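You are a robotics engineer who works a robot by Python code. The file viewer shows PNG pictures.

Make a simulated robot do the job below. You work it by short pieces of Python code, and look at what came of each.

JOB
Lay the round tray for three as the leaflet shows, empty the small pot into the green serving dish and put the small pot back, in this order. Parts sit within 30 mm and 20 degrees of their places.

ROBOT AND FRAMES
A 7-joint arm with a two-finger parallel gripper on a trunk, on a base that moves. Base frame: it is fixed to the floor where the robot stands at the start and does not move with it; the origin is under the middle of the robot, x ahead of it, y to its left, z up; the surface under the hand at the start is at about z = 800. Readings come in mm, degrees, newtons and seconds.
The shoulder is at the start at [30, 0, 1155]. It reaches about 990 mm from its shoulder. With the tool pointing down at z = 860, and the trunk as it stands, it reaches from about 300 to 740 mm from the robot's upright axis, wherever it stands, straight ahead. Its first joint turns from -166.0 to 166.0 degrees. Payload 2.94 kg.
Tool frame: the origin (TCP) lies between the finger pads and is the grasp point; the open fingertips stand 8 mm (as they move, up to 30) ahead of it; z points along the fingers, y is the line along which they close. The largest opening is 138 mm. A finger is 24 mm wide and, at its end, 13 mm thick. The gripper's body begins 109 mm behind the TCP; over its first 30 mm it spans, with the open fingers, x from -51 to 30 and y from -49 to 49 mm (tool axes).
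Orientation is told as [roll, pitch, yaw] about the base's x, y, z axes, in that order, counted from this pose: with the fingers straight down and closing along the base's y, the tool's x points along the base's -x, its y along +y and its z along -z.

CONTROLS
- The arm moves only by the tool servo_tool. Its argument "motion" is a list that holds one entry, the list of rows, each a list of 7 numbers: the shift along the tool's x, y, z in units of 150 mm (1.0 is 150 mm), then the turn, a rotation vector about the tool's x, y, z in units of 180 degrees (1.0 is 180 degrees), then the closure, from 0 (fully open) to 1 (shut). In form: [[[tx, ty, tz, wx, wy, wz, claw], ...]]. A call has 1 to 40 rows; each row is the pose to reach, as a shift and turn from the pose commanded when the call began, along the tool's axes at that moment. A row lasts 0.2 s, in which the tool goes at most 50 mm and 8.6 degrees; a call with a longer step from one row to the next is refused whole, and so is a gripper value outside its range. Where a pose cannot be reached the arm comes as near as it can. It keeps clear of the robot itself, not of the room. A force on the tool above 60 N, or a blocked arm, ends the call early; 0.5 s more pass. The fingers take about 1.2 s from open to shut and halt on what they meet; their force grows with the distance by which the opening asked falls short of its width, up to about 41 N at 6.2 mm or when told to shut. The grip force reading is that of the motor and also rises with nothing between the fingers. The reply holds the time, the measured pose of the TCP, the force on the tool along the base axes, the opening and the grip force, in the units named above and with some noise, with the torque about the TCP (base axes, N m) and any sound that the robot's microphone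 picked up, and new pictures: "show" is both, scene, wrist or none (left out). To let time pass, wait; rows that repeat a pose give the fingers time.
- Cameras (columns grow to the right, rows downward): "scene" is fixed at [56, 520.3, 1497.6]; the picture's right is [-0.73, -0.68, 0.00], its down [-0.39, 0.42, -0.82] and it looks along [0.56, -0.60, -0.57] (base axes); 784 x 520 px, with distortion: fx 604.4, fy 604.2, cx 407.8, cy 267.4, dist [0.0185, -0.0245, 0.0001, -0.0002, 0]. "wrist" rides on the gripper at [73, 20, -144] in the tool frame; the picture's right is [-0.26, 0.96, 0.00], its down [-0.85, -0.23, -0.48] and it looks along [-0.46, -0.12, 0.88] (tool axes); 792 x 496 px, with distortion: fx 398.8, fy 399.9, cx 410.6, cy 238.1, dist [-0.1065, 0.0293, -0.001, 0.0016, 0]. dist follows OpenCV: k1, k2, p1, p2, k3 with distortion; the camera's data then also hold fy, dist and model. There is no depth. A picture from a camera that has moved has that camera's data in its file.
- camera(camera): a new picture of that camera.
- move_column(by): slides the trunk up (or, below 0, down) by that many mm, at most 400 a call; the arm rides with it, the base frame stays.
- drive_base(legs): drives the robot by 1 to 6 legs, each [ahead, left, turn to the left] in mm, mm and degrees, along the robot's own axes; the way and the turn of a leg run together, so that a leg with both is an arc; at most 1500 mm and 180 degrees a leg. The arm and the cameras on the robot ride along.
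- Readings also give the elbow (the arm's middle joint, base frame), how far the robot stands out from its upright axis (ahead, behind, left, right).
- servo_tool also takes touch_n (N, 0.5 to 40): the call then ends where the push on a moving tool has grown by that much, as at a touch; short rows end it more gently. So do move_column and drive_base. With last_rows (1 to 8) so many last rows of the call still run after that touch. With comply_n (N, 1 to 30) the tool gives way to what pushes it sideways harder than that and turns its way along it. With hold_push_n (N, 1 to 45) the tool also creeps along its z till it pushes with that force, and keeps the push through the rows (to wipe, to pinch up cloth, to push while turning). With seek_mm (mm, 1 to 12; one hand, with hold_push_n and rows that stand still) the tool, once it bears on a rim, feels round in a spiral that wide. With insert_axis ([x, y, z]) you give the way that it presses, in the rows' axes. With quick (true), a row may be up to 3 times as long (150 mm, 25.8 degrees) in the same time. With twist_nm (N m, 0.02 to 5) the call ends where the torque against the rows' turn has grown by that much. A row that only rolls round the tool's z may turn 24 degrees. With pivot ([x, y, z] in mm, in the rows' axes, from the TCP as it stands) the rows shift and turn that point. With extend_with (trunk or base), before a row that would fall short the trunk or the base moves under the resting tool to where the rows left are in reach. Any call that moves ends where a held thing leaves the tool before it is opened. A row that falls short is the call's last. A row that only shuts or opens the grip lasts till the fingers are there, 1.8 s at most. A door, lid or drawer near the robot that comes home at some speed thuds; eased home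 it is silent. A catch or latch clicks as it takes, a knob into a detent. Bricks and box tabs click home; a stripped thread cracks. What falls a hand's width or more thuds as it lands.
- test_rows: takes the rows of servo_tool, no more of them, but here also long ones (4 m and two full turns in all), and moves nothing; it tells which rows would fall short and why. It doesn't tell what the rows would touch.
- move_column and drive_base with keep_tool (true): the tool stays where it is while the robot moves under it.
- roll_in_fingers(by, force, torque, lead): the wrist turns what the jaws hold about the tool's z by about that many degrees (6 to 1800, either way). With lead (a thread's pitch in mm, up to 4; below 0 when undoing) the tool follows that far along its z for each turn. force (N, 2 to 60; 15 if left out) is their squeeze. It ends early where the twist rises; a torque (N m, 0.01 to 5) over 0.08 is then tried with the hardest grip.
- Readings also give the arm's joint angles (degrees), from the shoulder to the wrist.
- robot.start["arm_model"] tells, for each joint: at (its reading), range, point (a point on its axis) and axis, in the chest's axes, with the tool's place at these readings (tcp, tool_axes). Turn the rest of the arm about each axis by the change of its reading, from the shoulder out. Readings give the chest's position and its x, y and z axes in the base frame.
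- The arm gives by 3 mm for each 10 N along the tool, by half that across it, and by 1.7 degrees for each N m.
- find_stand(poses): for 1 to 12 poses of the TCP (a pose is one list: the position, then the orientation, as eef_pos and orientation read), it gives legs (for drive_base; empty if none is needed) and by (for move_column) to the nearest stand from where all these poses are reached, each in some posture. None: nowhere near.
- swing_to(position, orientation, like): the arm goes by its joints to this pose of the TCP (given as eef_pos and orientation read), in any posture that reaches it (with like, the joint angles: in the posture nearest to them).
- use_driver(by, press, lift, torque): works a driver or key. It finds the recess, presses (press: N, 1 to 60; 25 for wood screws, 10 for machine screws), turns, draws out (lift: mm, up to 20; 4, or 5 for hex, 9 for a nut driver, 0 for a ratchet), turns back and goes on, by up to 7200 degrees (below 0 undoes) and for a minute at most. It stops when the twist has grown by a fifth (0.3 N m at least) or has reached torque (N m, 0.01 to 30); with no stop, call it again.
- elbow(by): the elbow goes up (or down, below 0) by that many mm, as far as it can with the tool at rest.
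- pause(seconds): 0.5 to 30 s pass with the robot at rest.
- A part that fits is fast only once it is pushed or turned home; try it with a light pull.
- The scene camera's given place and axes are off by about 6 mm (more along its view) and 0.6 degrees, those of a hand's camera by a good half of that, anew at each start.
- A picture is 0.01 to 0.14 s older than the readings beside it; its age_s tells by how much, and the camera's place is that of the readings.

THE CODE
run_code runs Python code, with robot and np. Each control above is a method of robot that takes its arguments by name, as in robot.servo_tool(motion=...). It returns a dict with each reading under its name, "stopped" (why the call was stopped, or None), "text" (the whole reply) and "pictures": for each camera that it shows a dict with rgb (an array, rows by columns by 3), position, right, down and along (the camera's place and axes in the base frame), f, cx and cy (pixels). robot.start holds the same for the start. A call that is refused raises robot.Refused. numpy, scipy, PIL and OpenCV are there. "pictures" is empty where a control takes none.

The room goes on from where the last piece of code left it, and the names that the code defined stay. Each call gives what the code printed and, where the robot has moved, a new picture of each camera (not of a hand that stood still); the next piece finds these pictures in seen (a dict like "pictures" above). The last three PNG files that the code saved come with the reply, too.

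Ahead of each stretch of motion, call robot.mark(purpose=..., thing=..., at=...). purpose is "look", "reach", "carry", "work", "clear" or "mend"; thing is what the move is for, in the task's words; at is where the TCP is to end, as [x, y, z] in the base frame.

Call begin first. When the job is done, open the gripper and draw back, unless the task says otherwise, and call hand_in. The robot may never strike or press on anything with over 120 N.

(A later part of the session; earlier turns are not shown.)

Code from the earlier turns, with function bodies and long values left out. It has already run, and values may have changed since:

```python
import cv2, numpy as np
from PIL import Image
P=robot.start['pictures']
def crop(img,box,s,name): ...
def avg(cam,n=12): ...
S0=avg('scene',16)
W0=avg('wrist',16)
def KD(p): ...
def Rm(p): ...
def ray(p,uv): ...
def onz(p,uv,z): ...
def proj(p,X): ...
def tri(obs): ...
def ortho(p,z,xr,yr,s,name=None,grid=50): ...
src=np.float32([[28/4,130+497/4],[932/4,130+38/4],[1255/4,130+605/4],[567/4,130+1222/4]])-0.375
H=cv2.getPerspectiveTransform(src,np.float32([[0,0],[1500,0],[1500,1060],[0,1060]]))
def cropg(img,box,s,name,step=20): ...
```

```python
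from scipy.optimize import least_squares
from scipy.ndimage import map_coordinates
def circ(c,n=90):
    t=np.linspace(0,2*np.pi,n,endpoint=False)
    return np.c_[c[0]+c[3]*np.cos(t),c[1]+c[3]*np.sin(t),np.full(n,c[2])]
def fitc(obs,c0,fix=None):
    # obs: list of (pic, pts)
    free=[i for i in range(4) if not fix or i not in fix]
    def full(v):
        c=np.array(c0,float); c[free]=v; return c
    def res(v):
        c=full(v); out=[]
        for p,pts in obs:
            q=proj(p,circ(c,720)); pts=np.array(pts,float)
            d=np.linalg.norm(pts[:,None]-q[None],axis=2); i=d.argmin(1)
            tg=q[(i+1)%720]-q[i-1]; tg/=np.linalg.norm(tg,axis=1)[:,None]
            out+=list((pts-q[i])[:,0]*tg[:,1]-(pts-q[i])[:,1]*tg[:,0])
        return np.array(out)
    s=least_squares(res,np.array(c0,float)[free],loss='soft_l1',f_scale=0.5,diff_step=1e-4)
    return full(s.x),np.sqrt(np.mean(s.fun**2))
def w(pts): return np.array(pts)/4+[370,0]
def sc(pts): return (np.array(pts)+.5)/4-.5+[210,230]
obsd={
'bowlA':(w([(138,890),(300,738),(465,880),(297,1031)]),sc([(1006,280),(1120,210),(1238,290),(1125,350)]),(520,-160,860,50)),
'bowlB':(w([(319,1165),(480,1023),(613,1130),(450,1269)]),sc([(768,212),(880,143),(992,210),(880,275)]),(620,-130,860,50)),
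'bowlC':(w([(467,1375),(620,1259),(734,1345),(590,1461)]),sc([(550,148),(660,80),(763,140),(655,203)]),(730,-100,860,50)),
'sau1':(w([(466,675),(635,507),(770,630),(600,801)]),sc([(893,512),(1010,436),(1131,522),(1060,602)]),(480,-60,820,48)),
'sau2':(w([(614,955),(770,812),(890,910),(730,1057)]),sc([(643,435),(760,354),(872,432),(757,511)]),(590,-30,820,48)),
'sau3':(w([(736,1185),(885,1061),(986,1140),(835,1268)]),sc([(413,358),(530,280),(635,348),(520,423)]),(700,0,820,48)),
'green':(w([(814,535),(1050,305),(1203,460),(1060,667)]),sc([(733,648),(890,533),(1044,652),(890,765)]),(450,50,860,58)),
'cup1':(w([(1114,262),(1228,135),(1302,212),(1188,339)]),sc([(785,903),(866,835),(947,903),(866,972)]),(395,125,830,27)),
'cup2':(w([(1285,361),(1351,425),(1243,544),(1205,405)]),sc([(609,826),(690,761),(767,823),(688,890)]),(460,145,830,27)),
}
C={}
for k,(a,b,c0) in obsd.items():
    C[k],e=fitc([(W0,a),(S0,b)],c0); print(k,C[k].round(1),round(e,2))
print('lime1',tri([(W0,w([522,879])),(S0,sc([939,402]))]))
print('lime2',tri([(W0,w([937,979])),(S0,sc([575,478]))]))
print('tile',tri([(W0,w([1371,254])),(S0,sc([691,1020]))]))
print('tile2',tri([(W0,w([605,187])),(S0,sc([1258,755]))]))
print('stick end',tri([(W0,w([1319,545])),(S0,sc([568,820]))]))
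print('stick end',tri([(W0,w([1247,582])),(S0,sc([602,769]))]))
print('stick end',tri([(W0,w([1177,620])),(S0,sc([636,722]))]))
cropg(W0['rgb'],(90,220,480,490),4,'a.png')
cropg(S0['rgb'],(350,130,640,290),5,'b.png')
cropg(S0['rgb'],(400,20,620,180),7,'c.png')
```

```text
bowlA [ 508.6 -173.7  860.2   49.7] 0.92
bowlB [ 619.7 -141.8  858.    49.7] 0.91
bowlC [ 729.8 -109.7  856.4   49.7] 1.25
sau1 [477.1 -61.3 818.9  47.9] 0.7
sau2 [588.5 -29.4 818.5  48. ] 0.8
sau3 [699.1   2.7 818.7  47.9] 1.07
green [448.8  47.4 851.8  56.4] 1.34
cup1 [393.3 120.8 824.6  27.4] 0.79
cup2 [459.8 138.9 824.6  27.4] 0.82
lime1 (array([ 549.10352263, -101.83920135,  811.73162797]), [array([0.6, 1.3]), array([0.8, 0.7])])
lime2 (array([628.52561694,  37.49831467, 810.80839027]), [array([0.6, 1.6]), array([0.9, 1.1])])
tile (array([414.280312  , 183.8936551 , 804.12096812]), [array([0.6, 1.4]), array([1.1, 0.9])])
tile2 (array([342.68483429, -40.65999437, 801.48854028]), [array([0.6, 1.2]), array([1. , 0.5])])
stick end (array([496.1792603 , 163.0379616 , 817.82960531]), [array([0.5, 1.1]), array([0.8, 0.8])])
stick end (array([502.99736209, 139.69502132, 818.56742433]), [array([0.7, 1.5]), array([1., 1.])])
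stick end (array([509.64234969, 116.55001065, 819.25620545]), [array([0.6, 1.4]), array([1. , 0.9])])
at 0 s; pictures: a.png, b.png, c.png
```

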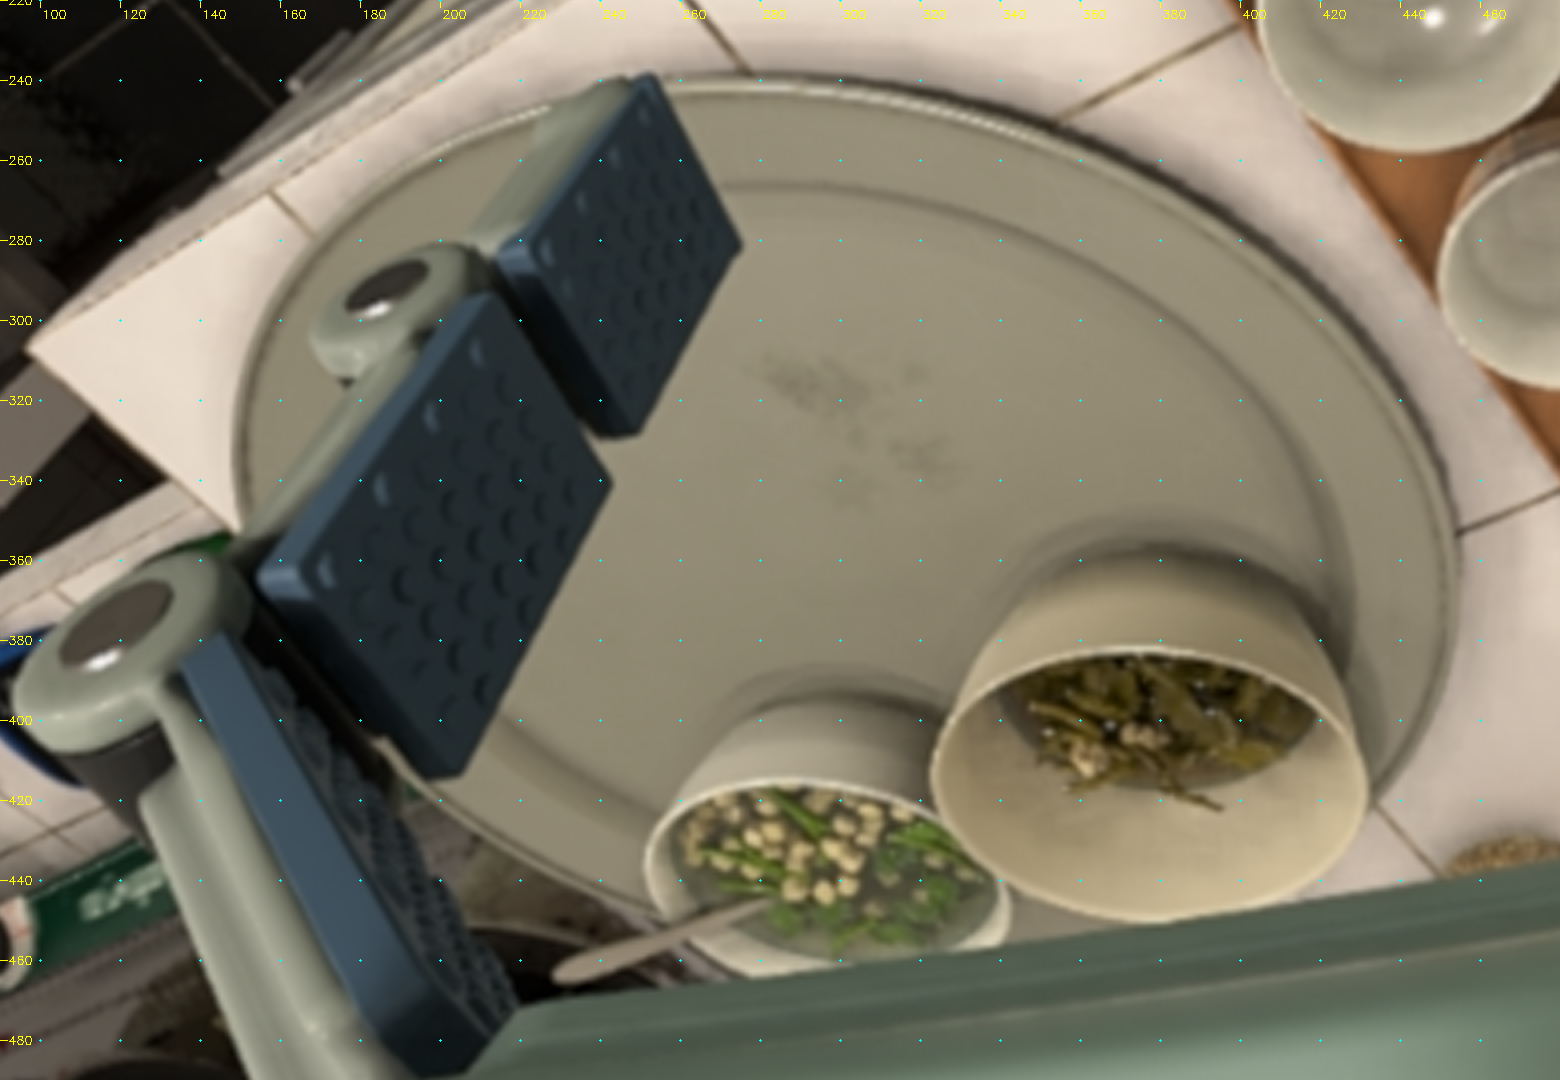

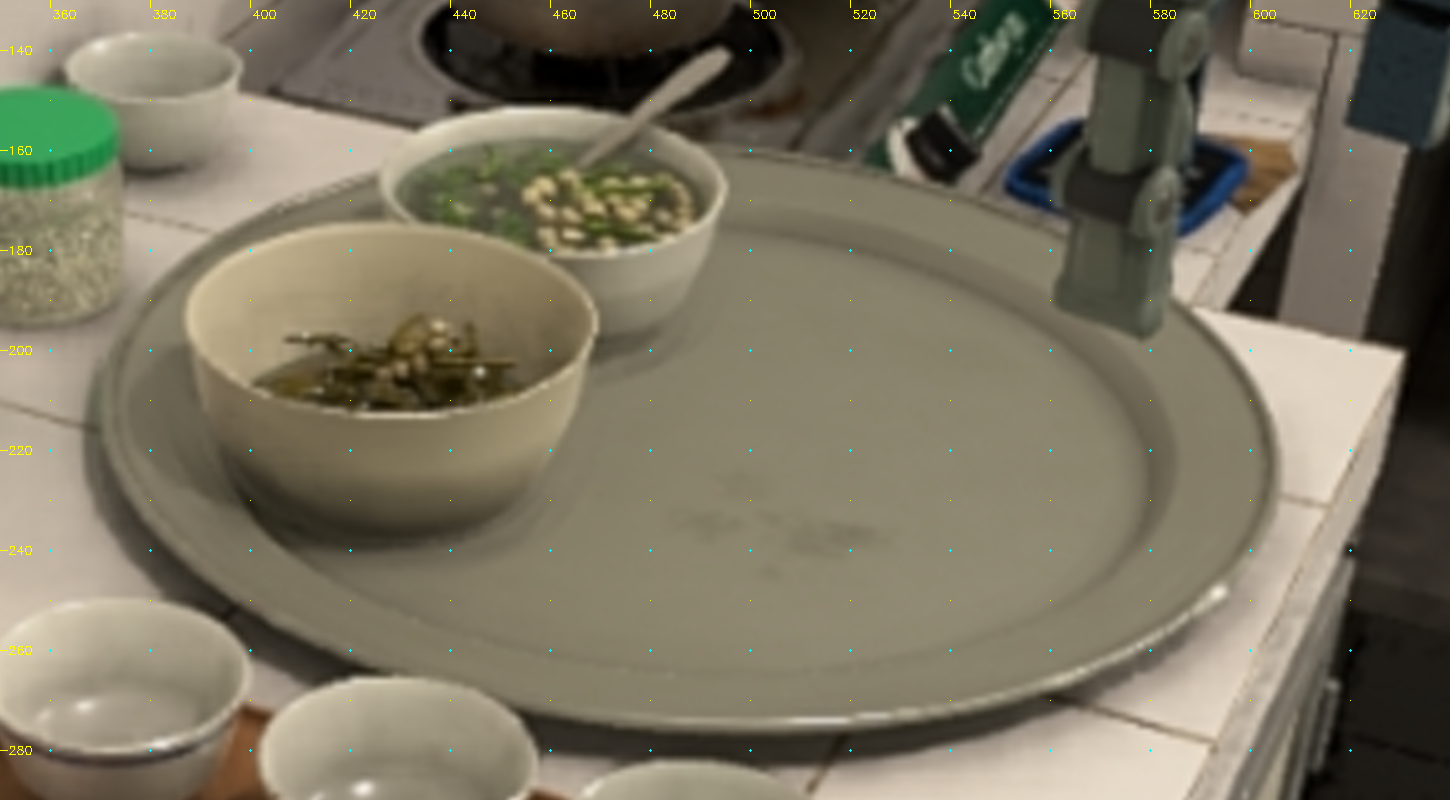

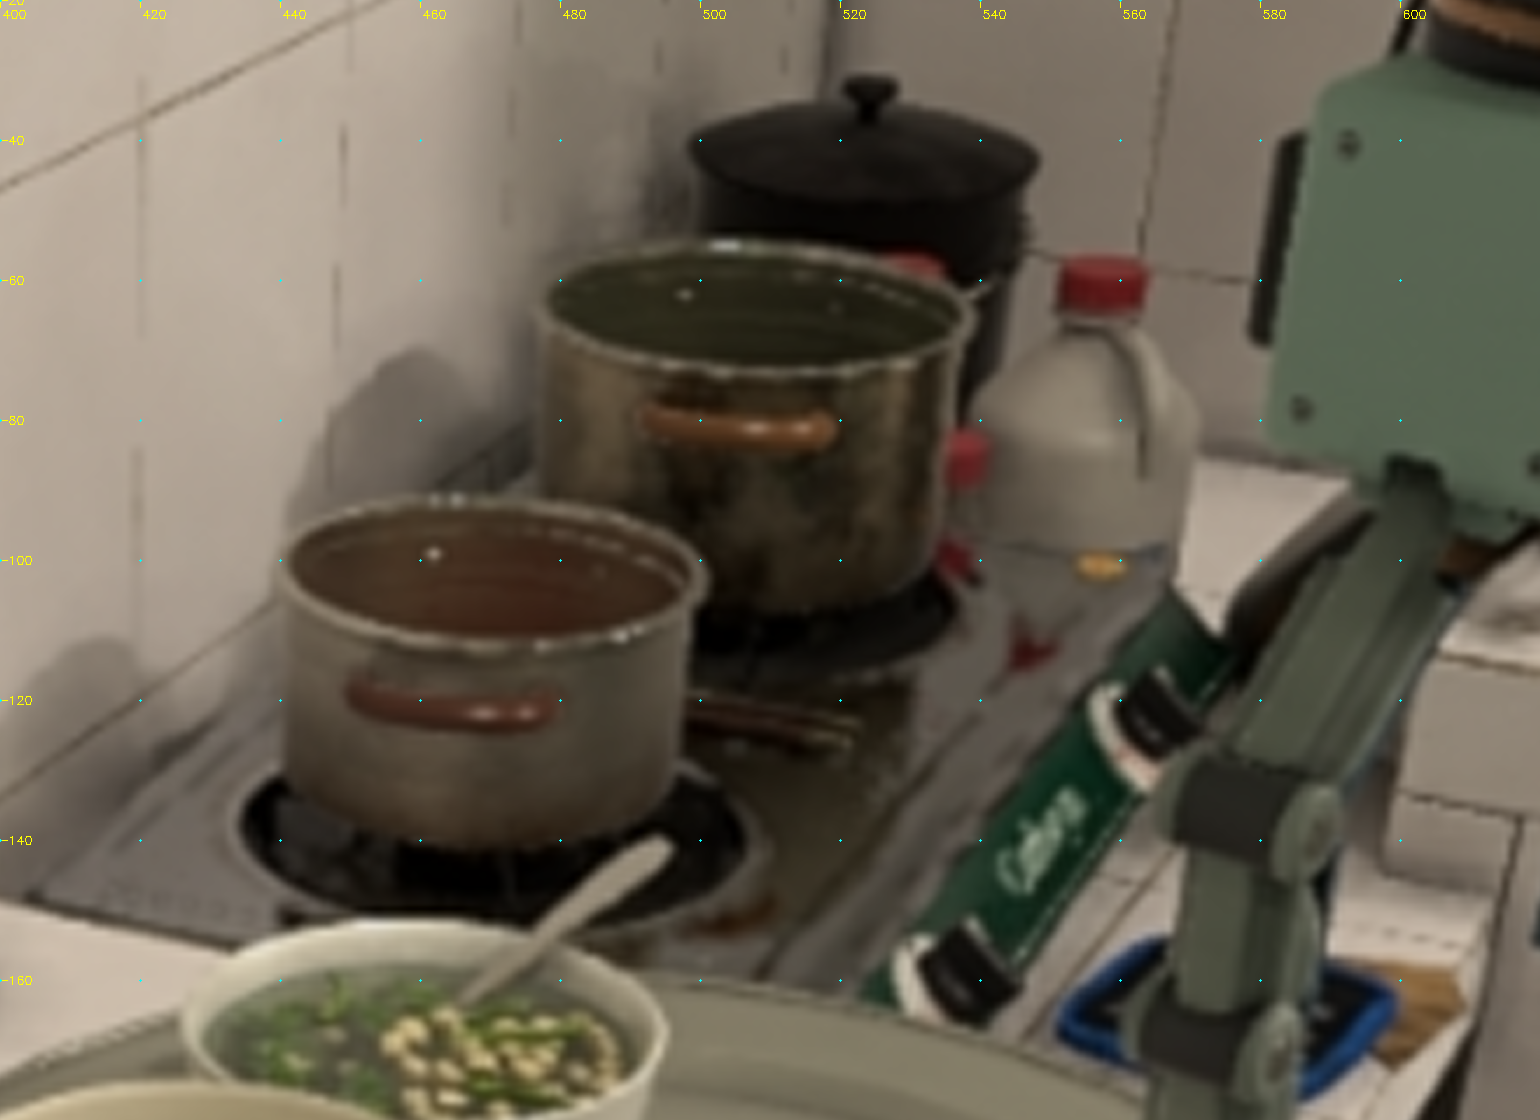

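```python
def w2(p): return np.array(p)/4+[90,220]
def s2(p): return np.array(p)/5+[350,130]
def s3(p): return np.array(p)/7+[400,20]
C['tray'],e=fitc([(W0,w2([(235,460),(265,305),(340,210),(500,115),(760,82),(1000,115),(1200,200),(1350,330),(1440,480),(1452,580),(1420,730),(560,875),(400,765)])),
   (S0,s2([(102,410),(130,310),(250,218),(370,175),(760,152),(900,175),(1050,230),(1200,320),(1277,450),(1240,575),(1100,665),(800,728),(500,700),(300,630),(160,525)]))],(730,-470,820,250)); print(C['tray'],e)
C['trayin'],e=fitc([(W0,w2([(760,184),(900,197),(1100,270),(1250,385),(1330,510),(1353,620)])),
   (S0,s2([(800,203),(1000,265),(1130,350),(1178,450),(1130,570),(1000,640),(700,675),(450,635)]))],(730,-470,815,200)); print(C['trayin'],e)
C['big'],e=fitc([(W0,w2([(931,775),(1140,650),(1368,795),(1150,920),(1000,685),(1290,690)])),(S0,s2([(186,310),(390,222),(598,320),(390,417),(250,390),(530,390)]))],(800,-340,890,85));print(C['big'],e)
C['soup'],e=fitc([(W0,w2([(645,865),(800,780),(1011,910),(690,802),(900,805)])),(S0,s2([(378,182),(540,106),(727,185),(610,255),(680,237)]))],(850,-500,880,75));print(C['soup'],e)
print('counter corner',tri([(W0,w2([27,345])),(S0,s2([1405,352]))]))
print('counter tile',tri([(W0,w2([272,191])),(S0,s2([1327,504]))]))
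print('counter tile2',tri([(W0,w([14,530])),(S0,(517+ (1215-835)/5-0,130+743/5))]))
print('spoon',tri([(W0,w2([555,975])),(S0,s2([727,52]))]))
for z in (780,800,820,850,880):
    c,e=fitc([(S0,s3([(277,570),(480,495),(708,575),(500,655),(350,630),(640,635)]))],(1000,-900,z,80),fix=[2]); print('pot',c.round(),e)
print(onz(W0,w([(14,530),(605,187),(900,15)]),801), onz(W0,w2([(27,345),(272,191)]),801))
# leaflet plane
L=[tri([(W0,(570+1/10*0,320+27.0)),(S0,(235+945/12,225+690/12))])]
print(tri([(W0,w([752,1408])),(S0,(235+947/12,225+693/12))]))
print(tri([(W0,(570+47.2,320+47.2)),(S0,(235+480/12,225+618/12))]))
```

```text
[ 736.22982975 -469.12096135  828.46145683  257.59144941] 1.3433988988379328
[ 745.4597136  -479.39857781  816.32655666  220.07816972] 0.3637561606153976
[ 812.68910715 -355.7187902   883.3876611    88.11411917] 1.0496776049810992
[ 856.77752361 -519.49024931  875.44382453   81.92334911] 0.8359458156077599
counter corner (array([ 529.68280725, -754.52553831,  812.97739722]), [array([0.2, 0.2]), array([0.2, 0. ])])
counter tile (array([ 492.74458305, -608.06892017,  810.3534476 ]), [array([0.3, 0.3]), array([0.3, 0.1])])
counter tile2 (array([ 357.6995527 , -209.94078008,  961.28359775]), [array([-1. , -1.6]), array([-0.9, -0.4])])
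spoon (array([ 845.54517923, -639.39389136,  904.43454788]), [array([-0.1,  1.8]), array([0.4, 1.1])])
pot [   6. 2535.  780. 3802.] 8.277514421584781
pot [-1016.  5622.   800.  7001.] 8.301899363198574
pot [2.000e+00 2.441e+03 8.200e+02 3.609e+03] 8.277584088177809
pot [ 205. 1682.  850. 2748.] 8.247623505713157
pot [1105. -870.  880.   90.] 0.40860813024960063
[[ 392.40532567 -233.88135343  801.        ]
 [ 341.23735346  -41.04224344  801.        ]
 [ 316.25799431   46.98329045  801.        ]] [[ 535.18282172 -769.39975647  801.        ]
 [ 496.05287307 -616.84105606  801.        ]]
(array([828.68271581, -43.08154892, 803.04789374]), [array([0.4, 1.5]), array([0.7, 1.1])])
(array([834.97543845,  36.0080531 , 855.79902484]), [array([0.6, 2. ]), array([0.8, 1.5])])
at 0 s; pictures: none, as the robot has not moved
```

```python
r=robot.camera(camera='wrist'); print(r['text'])
src=np.float32([[28/4,130+497/4],[932/4,130+38/4],[1255/4,130+605/4],[567/4,130+1222/4]])-0.375
# leaflet plane from its rectangle (A-format) in the scene picture
K,D=KD(S0)
obj=np.float32([[0,0,0],[420,0,0],[420,297,0],[0,297,0]])
ok,rv,tv=cv2.solvePnP(obj,src,K,D,flags=cv2.SOLVEPNP_IPPE); rv,tv=cv2.solvePnPRefineLM(obj,src,K,D,rv,tv)
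Rl=Rm(S0).T@cv2.Rodrigues(rv)[0]; tl=Rm(S0).T@tv.ravel()+S0['position']
print(Rl.round(3),tl,(obj@Rl.T+tl).round(1), proj(S0,obj@Rl.T+tl)-src)
def leaf(p,ur,vr,s):
    U,V=np.meshgrid(np.arange(*ur,1/s),np.arange(*vr,1/s))
    X=tl+U[...,None]*Rl[:,0]+V[...,None]*Rl[:,1]
    uv=proj(p,X).astype(np.float32)
    return cv2.remap(p['rgb'],uv[...,0],uv[...,1],cv2.INTER_LANCZOS4)
Image.fromarray(np.hstack([leaf(S0,(275,425),(155,305),5),leaf(W0,(275,425),(155,305),5)])).save('a.png')
cropg(S0['rgb'],(540,0,720,210),6,'b.png',10)
print('latch',tri([(W0,(340,112)),(S0,(577,388))]))
Image.fromarray(np.hstack([cropg(W0['rgb'],(280,70,400,190),5,None,10),cropg(S0['rgb'],(520,330,640,450),5,None,10)])).save('c.png')
```

```text
taken
[[ 0.272 -0.476  0.836]
 [-0.962 -0.123  0.243]
 [-0.013 -0.871 -0.492]] [ 853.68969907  401.08009012 1077.20885687] [[ 853.7  401.1 1077.2]
 [ 967.8   -3.1 1071.8]
 [ 826.4  -39.6  813.3]
 [ 712.2  364.6  818.6]] [[ 0.09496555  0.0091919 ]
 [-0.09519948 -0.01609165]
 [ 0.10437216 -0.02498028]
 [-0.11031046  0.10129606]]
latch (array([ 378.63291112, -299.9907658 ,  643.19530862]), [array([-0.1, -0.2]), array([-0.1, -0.1])])
at 0 s; pictures: a.png, b.png, c.png
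```

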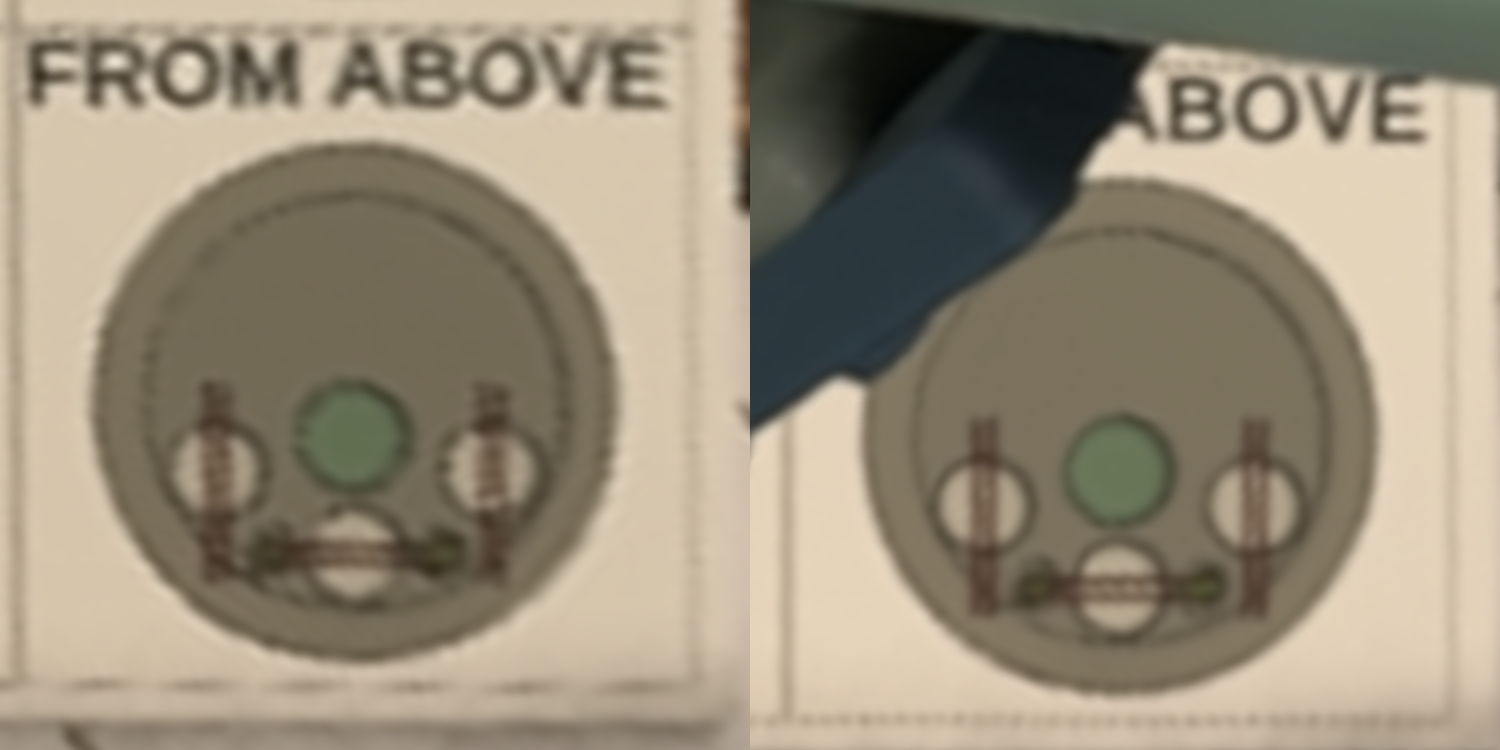

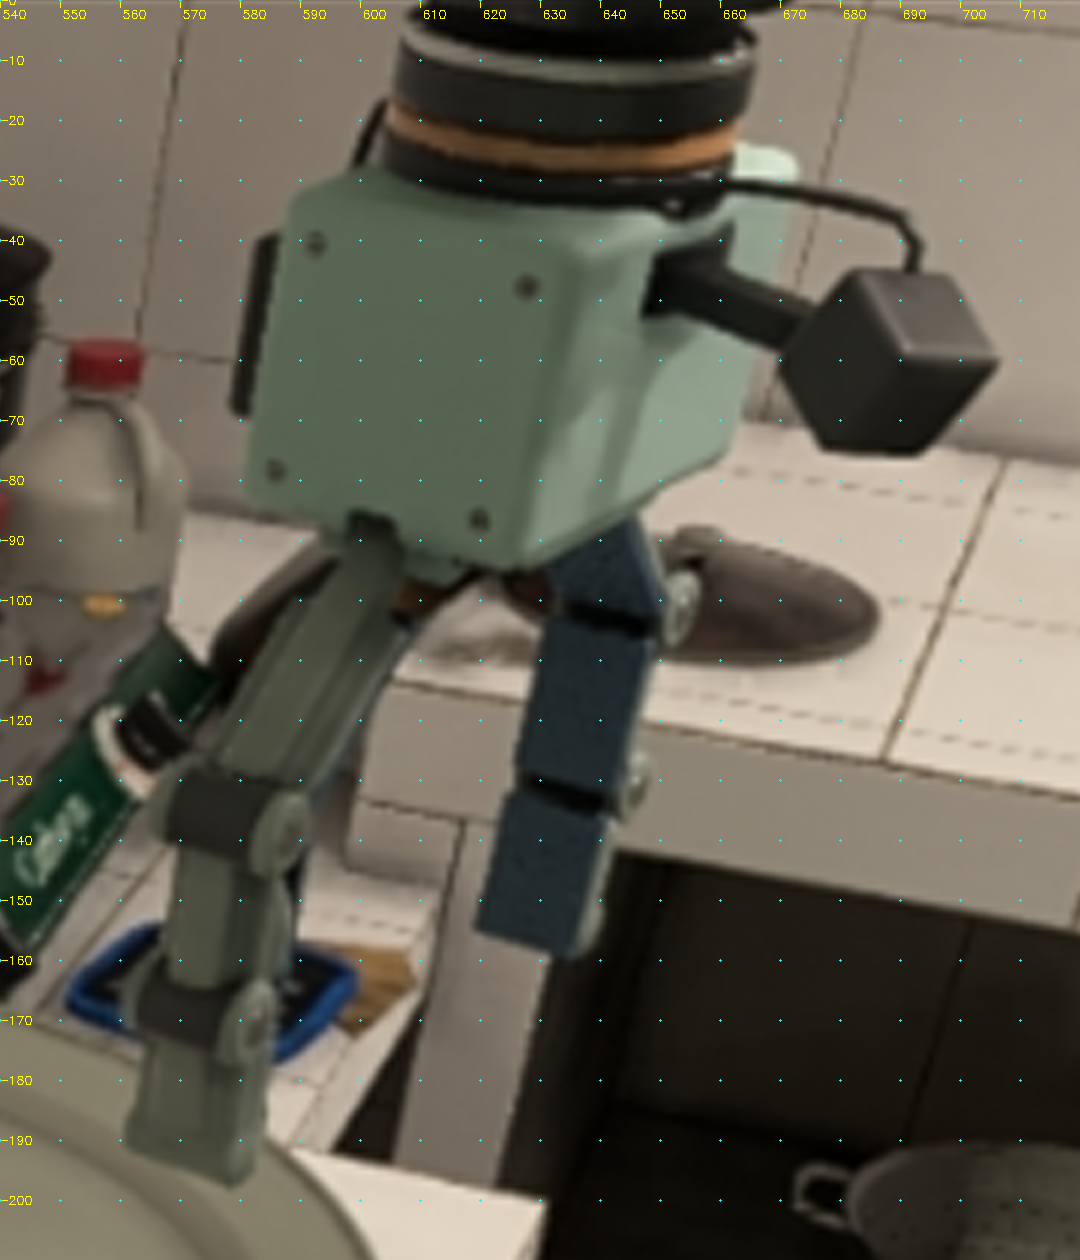

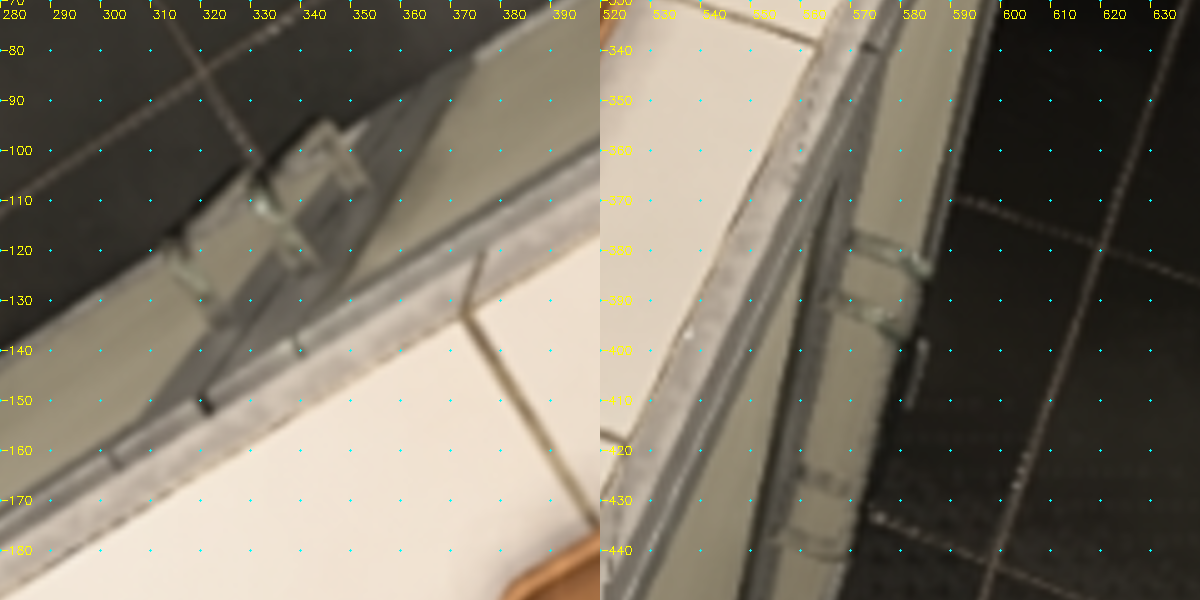

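```python
ps=[robot.camera(camera='wrist') for i in range(8)]
print(ps[0].keys())
for q in ps: p=q['pictures']['wrist']; print(p['position'],p['right'],p['along'])
from scipy.spatial.transform import Rotation as Rot, Slerp
R0=np.diag([-1.,1,-1])
def Rof(o): return Rot.from_euler('xyz',o,degrees=True).as_matrix()@R0
def oof(R): return Rot.from_matrix(R@R0.T).as_euler('xyz',degrees=True)
p=robot.start['pictures']['wrist']; Rt=Rof(robot.start['orientation'])
print(Rt.T@(p['position']-np.array(robot.start['eef_pos'])), Rm(p)@Rt)
TH=15.3
nn=np.array([np.cos(np.radians(TH)),np.sin(np.radians(TH))]); ll=np.array([-nn[1],nn[0]])
def dl(p): return np.array([nn@np.array(p[:2]),ll@np.array(p[:2])])
def xy(d,l): return d*nn+l*ll
for k,v in C.items(): print(k,dl(v).round(1))
TC=np.array([738.,-473.])
def place(r,d): return TC+xy(d,-r)
poses=[[*place(137,-70),830,0,0,15],[*place(137,-70),930,0,0,15],[*xy(620,30),845,0,0,15],[*xy(620,30),930,0,0,15],[729,-110,870,0,0,15],[393,121,830,0,0,15]]
print(robot.find_stand(poses=poses))
```

```text
dict_keys(['stopped', 'text', 'taken', 'pictures'])
[ 290.  -158.9 1295.1] [0.2618 0.9651 0.0011] [ 0.4591 -0.1235 -0.8797]
[ 290.  -158.9 1295.1] [0.2618 0.9651 0.0011] [ 0.4591 -0.1235 -0.8797]
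[ 290.  -158.9 1295.1] [0.2618 0.9651 0.0011] [ 0.4591 -0.1235 -0.8797]
[ 290.  -158.9 1295.1] [0.2618 0.9651 0.0011] [ 0.4591 -0.1235 -0.8797]
[ 290.  -158.9 1295.1] [0.2618 0.9651 0.0011] [ 0.4591 -0.1235 -0.8797]
[ 290.  -158.9 1295.1] [0.2618 0.9651 0.0011] [ 0.4591 -0.1235 -0.8797]
[ 290.  -158.9 1295.1] [0.2618 0.9651 0.0011] [ 0.4591 -0.1235 -0.8797]
[ 290.  -158.9 1295.1] [0.2618 0.9651 0.0011] [ 0.4591 -0.1235 -0.8797]
[  73.44524434   18.6548395  -145.99607203] [[-0.26180152  0.96509965  0.00104135]
 [-0.84982844 -0.22997251 -0.47431959]
 [-0.45756394 -0.12503657  0.88028305]]
bowlA [ 444.7 -301.7]
bowlB [ 560.3 -300.3]
bowlC [ 675.  -298.4]
sau1 [ 444.  -185.1]
sau2 [ 559.8 -183.7]
sau3 [ 675.1 -181.9]
green [445.4 -72.7]
cup1 [411.2  12.7]
cup2 [480.2  12.6]
tray [ 586.3 -646.8]
trayin [ 592.5 -659.1]
big [ 690.  -557.6]
soup [ 689.3 -727.2]
{'stopped': None, 'text': 'legs: None\nby: None', 'legs': None, 'by': None, 'pictures': {}}
at 0 s; pictures: scene, wrist
```

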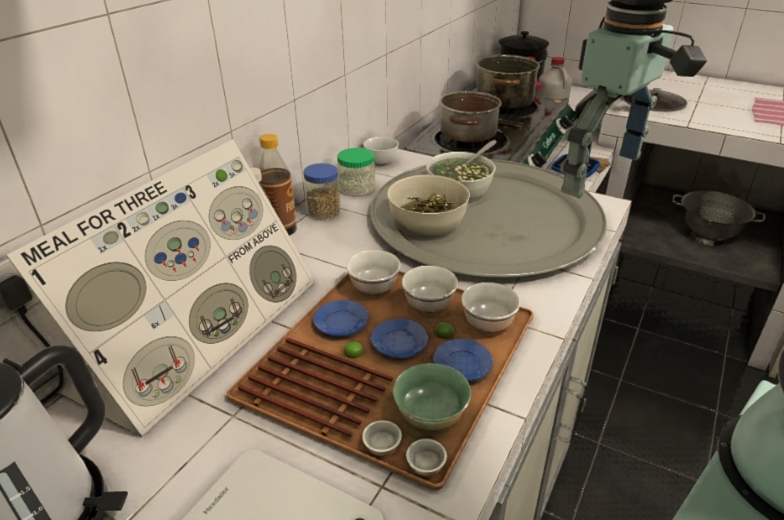

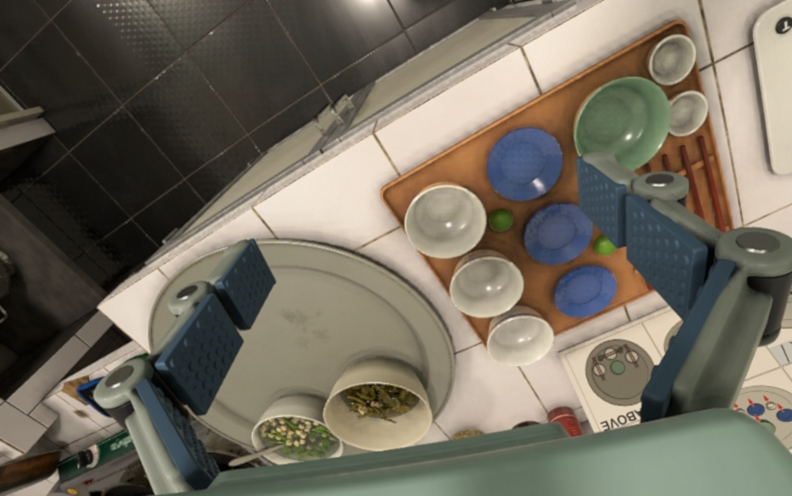

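```python
CAMP=np.array([73.,20,-144])
CAMR=np.array([[-0.2618,0.9651,0.0],[-0.8490,-0.2303,-0.4754],[-0.4588,-0.1245,0.8798]])
u_,_,vt_=np.linalg.svd(CAMR); CAMR=u_@vt_
class St: pass
st=St(); st.p=np.array([362.9,-178.7,1150.]); st.R=Rof([0,0,0]); st.w=138.; st.last=robot.start
LOG=[]
def Ry(yaw): return Rof([0,0,yaw])
def plan(wps,v=220,wv=40,acc=450,start=None):
    p0,Ra,w0=start or (st.p,st.R,st.w)
    Ps=[np.array(p0,float)];Rs=[Ra];Ws=[w0];rad=[0];vs=[v]
    for q in wps:
        Ps.append(np.array(q.get('p',Ps[-1]),float)); Rs.append(q['R'] if 'R' in q else (Ry(q['yaw']) if 'yaw' in q else Rs[-1]))
        Ws.append(q.get('w',Ws[-1])); rad.append(q.get('r',40)); vs.append(q.get('v',v))
    n=len(Ps)-1; Ps=np.array(Ps)
    sl=Slerp(np.arange(n+1),Rot.from_matrix(np.array(Rs)))
    L=np.maximum(np.linalg.norm(np.diff(Ps,axis=0),axis=1),1e-6)
    # dense samples in the waypoint parameter, corners rounded
    U=np.linspace(0,n,n*200+1); X=np.array([np.interp(U,np.arange(n+1),Ps[:,k]) for k in range(3)]).T
    for i in range(1,n):
        a=min(rad[i]/L[i-1],0.5 if i>1 else 0.9); b=min(rad[i]/L[i],0.5 if i<n-1 else 0.9)
        if rad[i]<=0: continue
        A=Ps[i]+(Ps[i-1]-Ps[i])*a; B=Ps[i]+(Ps[i+1]-Ps[i])*b
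        m=(U>=i-a)&(U<=i+b); t=np.where(U[m]<i,0.5*(U[m]-i+a)/a,0.5+0.5*(U[m]-i)/b)[:,None]
        X[m]=(1-t)**2*A+2*t*(1-t)*Ps[i]+t**2*B
    RR=sl(U); W=np.interp(U,np.arange(n+1),Ws)
    dp=np.linalg.norm(np.diff(X,axis=0),axis=1); da=np.degrees((RR[1:]*RR[:-1].inv()).magnitude()); dw=np.abs(np.diff(W))
    ds=np.maximum.reduce([dp,da*v/wv,dw*v/100,np.full_like(dp,1e-6)])
    vm=np.array([vs[min(int(u)+1,n)] for u in U],float); vm[0]=25; vm[-1]=15
    for i in range(1,len(U)): vm[i]=min(vm[i],np.sqrt(vm[i-1]**2+2*acc*ds[i-1]))
    for i in range(len(U)-2,-1,-1): vm[i]=min(vm[i],np.sqrt(vm[i+1]**2+2*acc*ds[i]))
    T=np.r_[0,np.cumsum(ds/(0.5*(vm[1:]+vm[:-1])))]
    N=max(1,int(np.ceil(T[-1]/0.2))); ts=np.linspace(0,T[-1],N+1)[1:]
    uu=np.clip(np.interp(ts,T,U),0,n)
    return [(np.array([np.interp(u,U,X[:,k]) for k in range(3)]),sl(u).as_matrix(),float(np.interp(u,U,W))) for u in uu]
def claw(wd): return float(np.clip(1-wd/138.,0,1))
def torows(path):
    return [[*map(float,st.R.T@(p-st.p)/150),*map(float,Rot.from_matrix(st.R.T@R).as_rotvec()/np.pi),claw(wd)] for p,R,wd in path]
def campose():
    p=robot.camera(camera='wrist')['pictures']['wrist']; R=Rm(p).T@CAMR
    u,_,vt=np.linalg.svd(R); R=u@vt
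    return p['position']-R@CAMP,R
def report(r):
    st.last=r; pm,Rq=campose()
    print('t',r['time_s'],'stop',r['stopped'],'| pos',r['eef_pos'],'cam',pm.round(1),'cmd',st.p.round(1),'| ori',r['orientation'],oof(Rq).round(2),oof(st.R).round(2))
    print('   F',r['force'],'T',r['ft_torque'],'w',r['width'],'gf',r['gripper_force'],'q',r['joint angles'],'chest',r['chest position'])
    known=('time_s','eef_pos','orientation','force:','ft_torque','width','gripper_force','joint angles','elbow','trunk travel','robot x','stands out','chest')
    ex=[l for l in r['text'].split('\n') if not l.startswith(known)]
    if ex: print('   ',ex)
def run(path,**kw):
    for i in range(0,len(path),40):
        part=path[i:i+40]
        r=robot.servo_tool(motion=[torows(part)],**kw)
        if r['stopped']:
            st.p,st.R=campose(); st.w=part[-1][2]; report(r); return r
        st.p,st.R,st.w=part[-1]
    report(r); return r
def go(wps,v=220,wv=40,acc=450,**kw): return run(plan(wps,v,wv,acc),**kw)
def test(wps,**kw):
    path=plan(wps,**kw); k=max(1,int(np.ceil(len(path)/40))); print(robot.test_rows(motion=[torows(path[::-1][::k][::-1])])['text'])
def snap(name,n=6):
    p=avg('wrist',n); p['tcp'],p['Rt']=campose(); p['w']=st.last['width']; p['name']=name; LOG.append(p); return p
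W0['tcp'],W0['Rt']=campose(); W0['w']=138; W0['name']='W0'; LOG.append(W0)
g=C['green']
wp=[dict(p=[g[0]-10,g[1]-15,1010],yaw=TH,r=120),dict(p=[g[0],g[1],935])]
test(wp)
robot.mark(purpose='reach',thing='green serving dish',at=[float(g[0]),float(g[1]),853])
go(wp)
W1=snap('W1')
```

```text
every row is in reach
t 2.5 stop None | pos [447.8, 48.0, 933.9] cam [447.6  46.6 935.1] cmd [448.8  47.4 935. ] | ori [0.0, 0.2, 15.3] [-0.03  0.31 15.26] [ 0.   0.  15.3]
   F [-0.5, 0.2, -1.0] T [0.02, 0.0, -0.01] w 138.0 gf 0.1 q [-13.1, 25.5, -7.7, 118.0, 5.3, 37.2, -13.4] chest [-1.3, 0.1, 1155.0]
    ["joints allow a turn about the tool's z of: [230.0, -220.0]"]
at 2 s; pictures: scene, wrist
```

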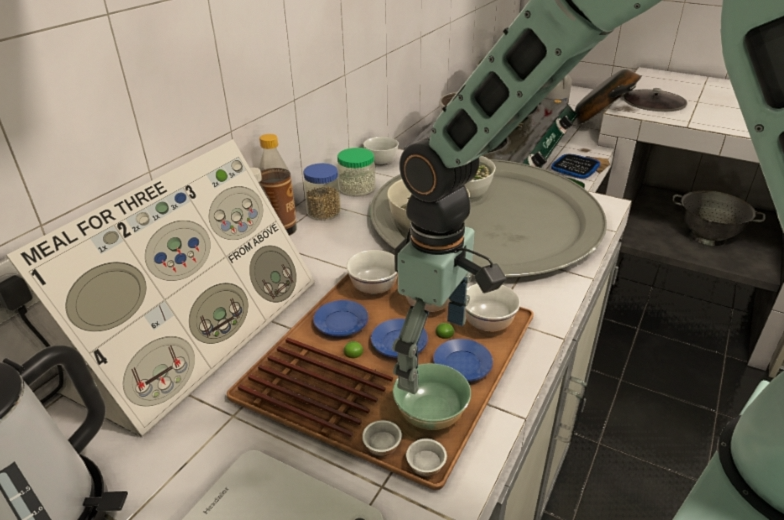

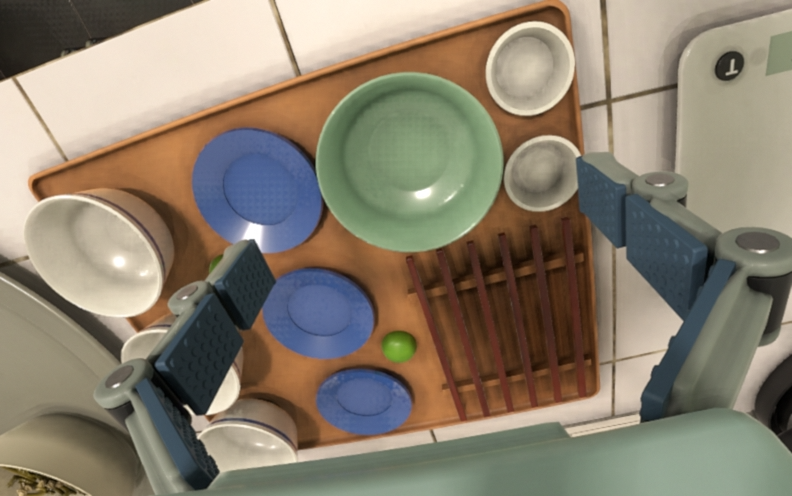

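```python
def overlay(p,name,box=None,s=2,keys=None,extra=(),pts=()):
    box=box or (0,0,p['rgb'].shape[1],p['rgb'].shape[0])
    im=cropg(p['rgb'],box,s,None,20 if s>2 else 0)
    for c in [C[k] for k in (keys if keys is not None else C)]+list(extra):
        X=circ(c,72); ok=((X-p['position'])@p['along'])>0.5*np.linalg.norm(X-p['position'],axis=1)
        for q in (proj(p,X[ok])-box[:2])*s: cv2.circle(im,(int(round(q[0])),int(round(q[1]))),1,(255,0,0),-1)
    for X in pts:
        q=(proj(p,X)-box[:2])*s; cv2.drawMarker(im,(int(round(q[0])),int(round(q[1]))),(255,0,255),0,9,1)
    Image.fromarray(im).save(name)
overlay(W1,'a.png')
cropg(W1['rgb'],(370,200,620,440),6,'b.png',10)
Image.fromarray(np.hstack([cropg(W1['rgb'],(150,225,290,365),6,None,10),cropg(W1['rgb'],(565,140,705,280),6,None,10)])).save('c.png')
```

```text
at 2 s; pictures: a.png, b.png, c.png
```

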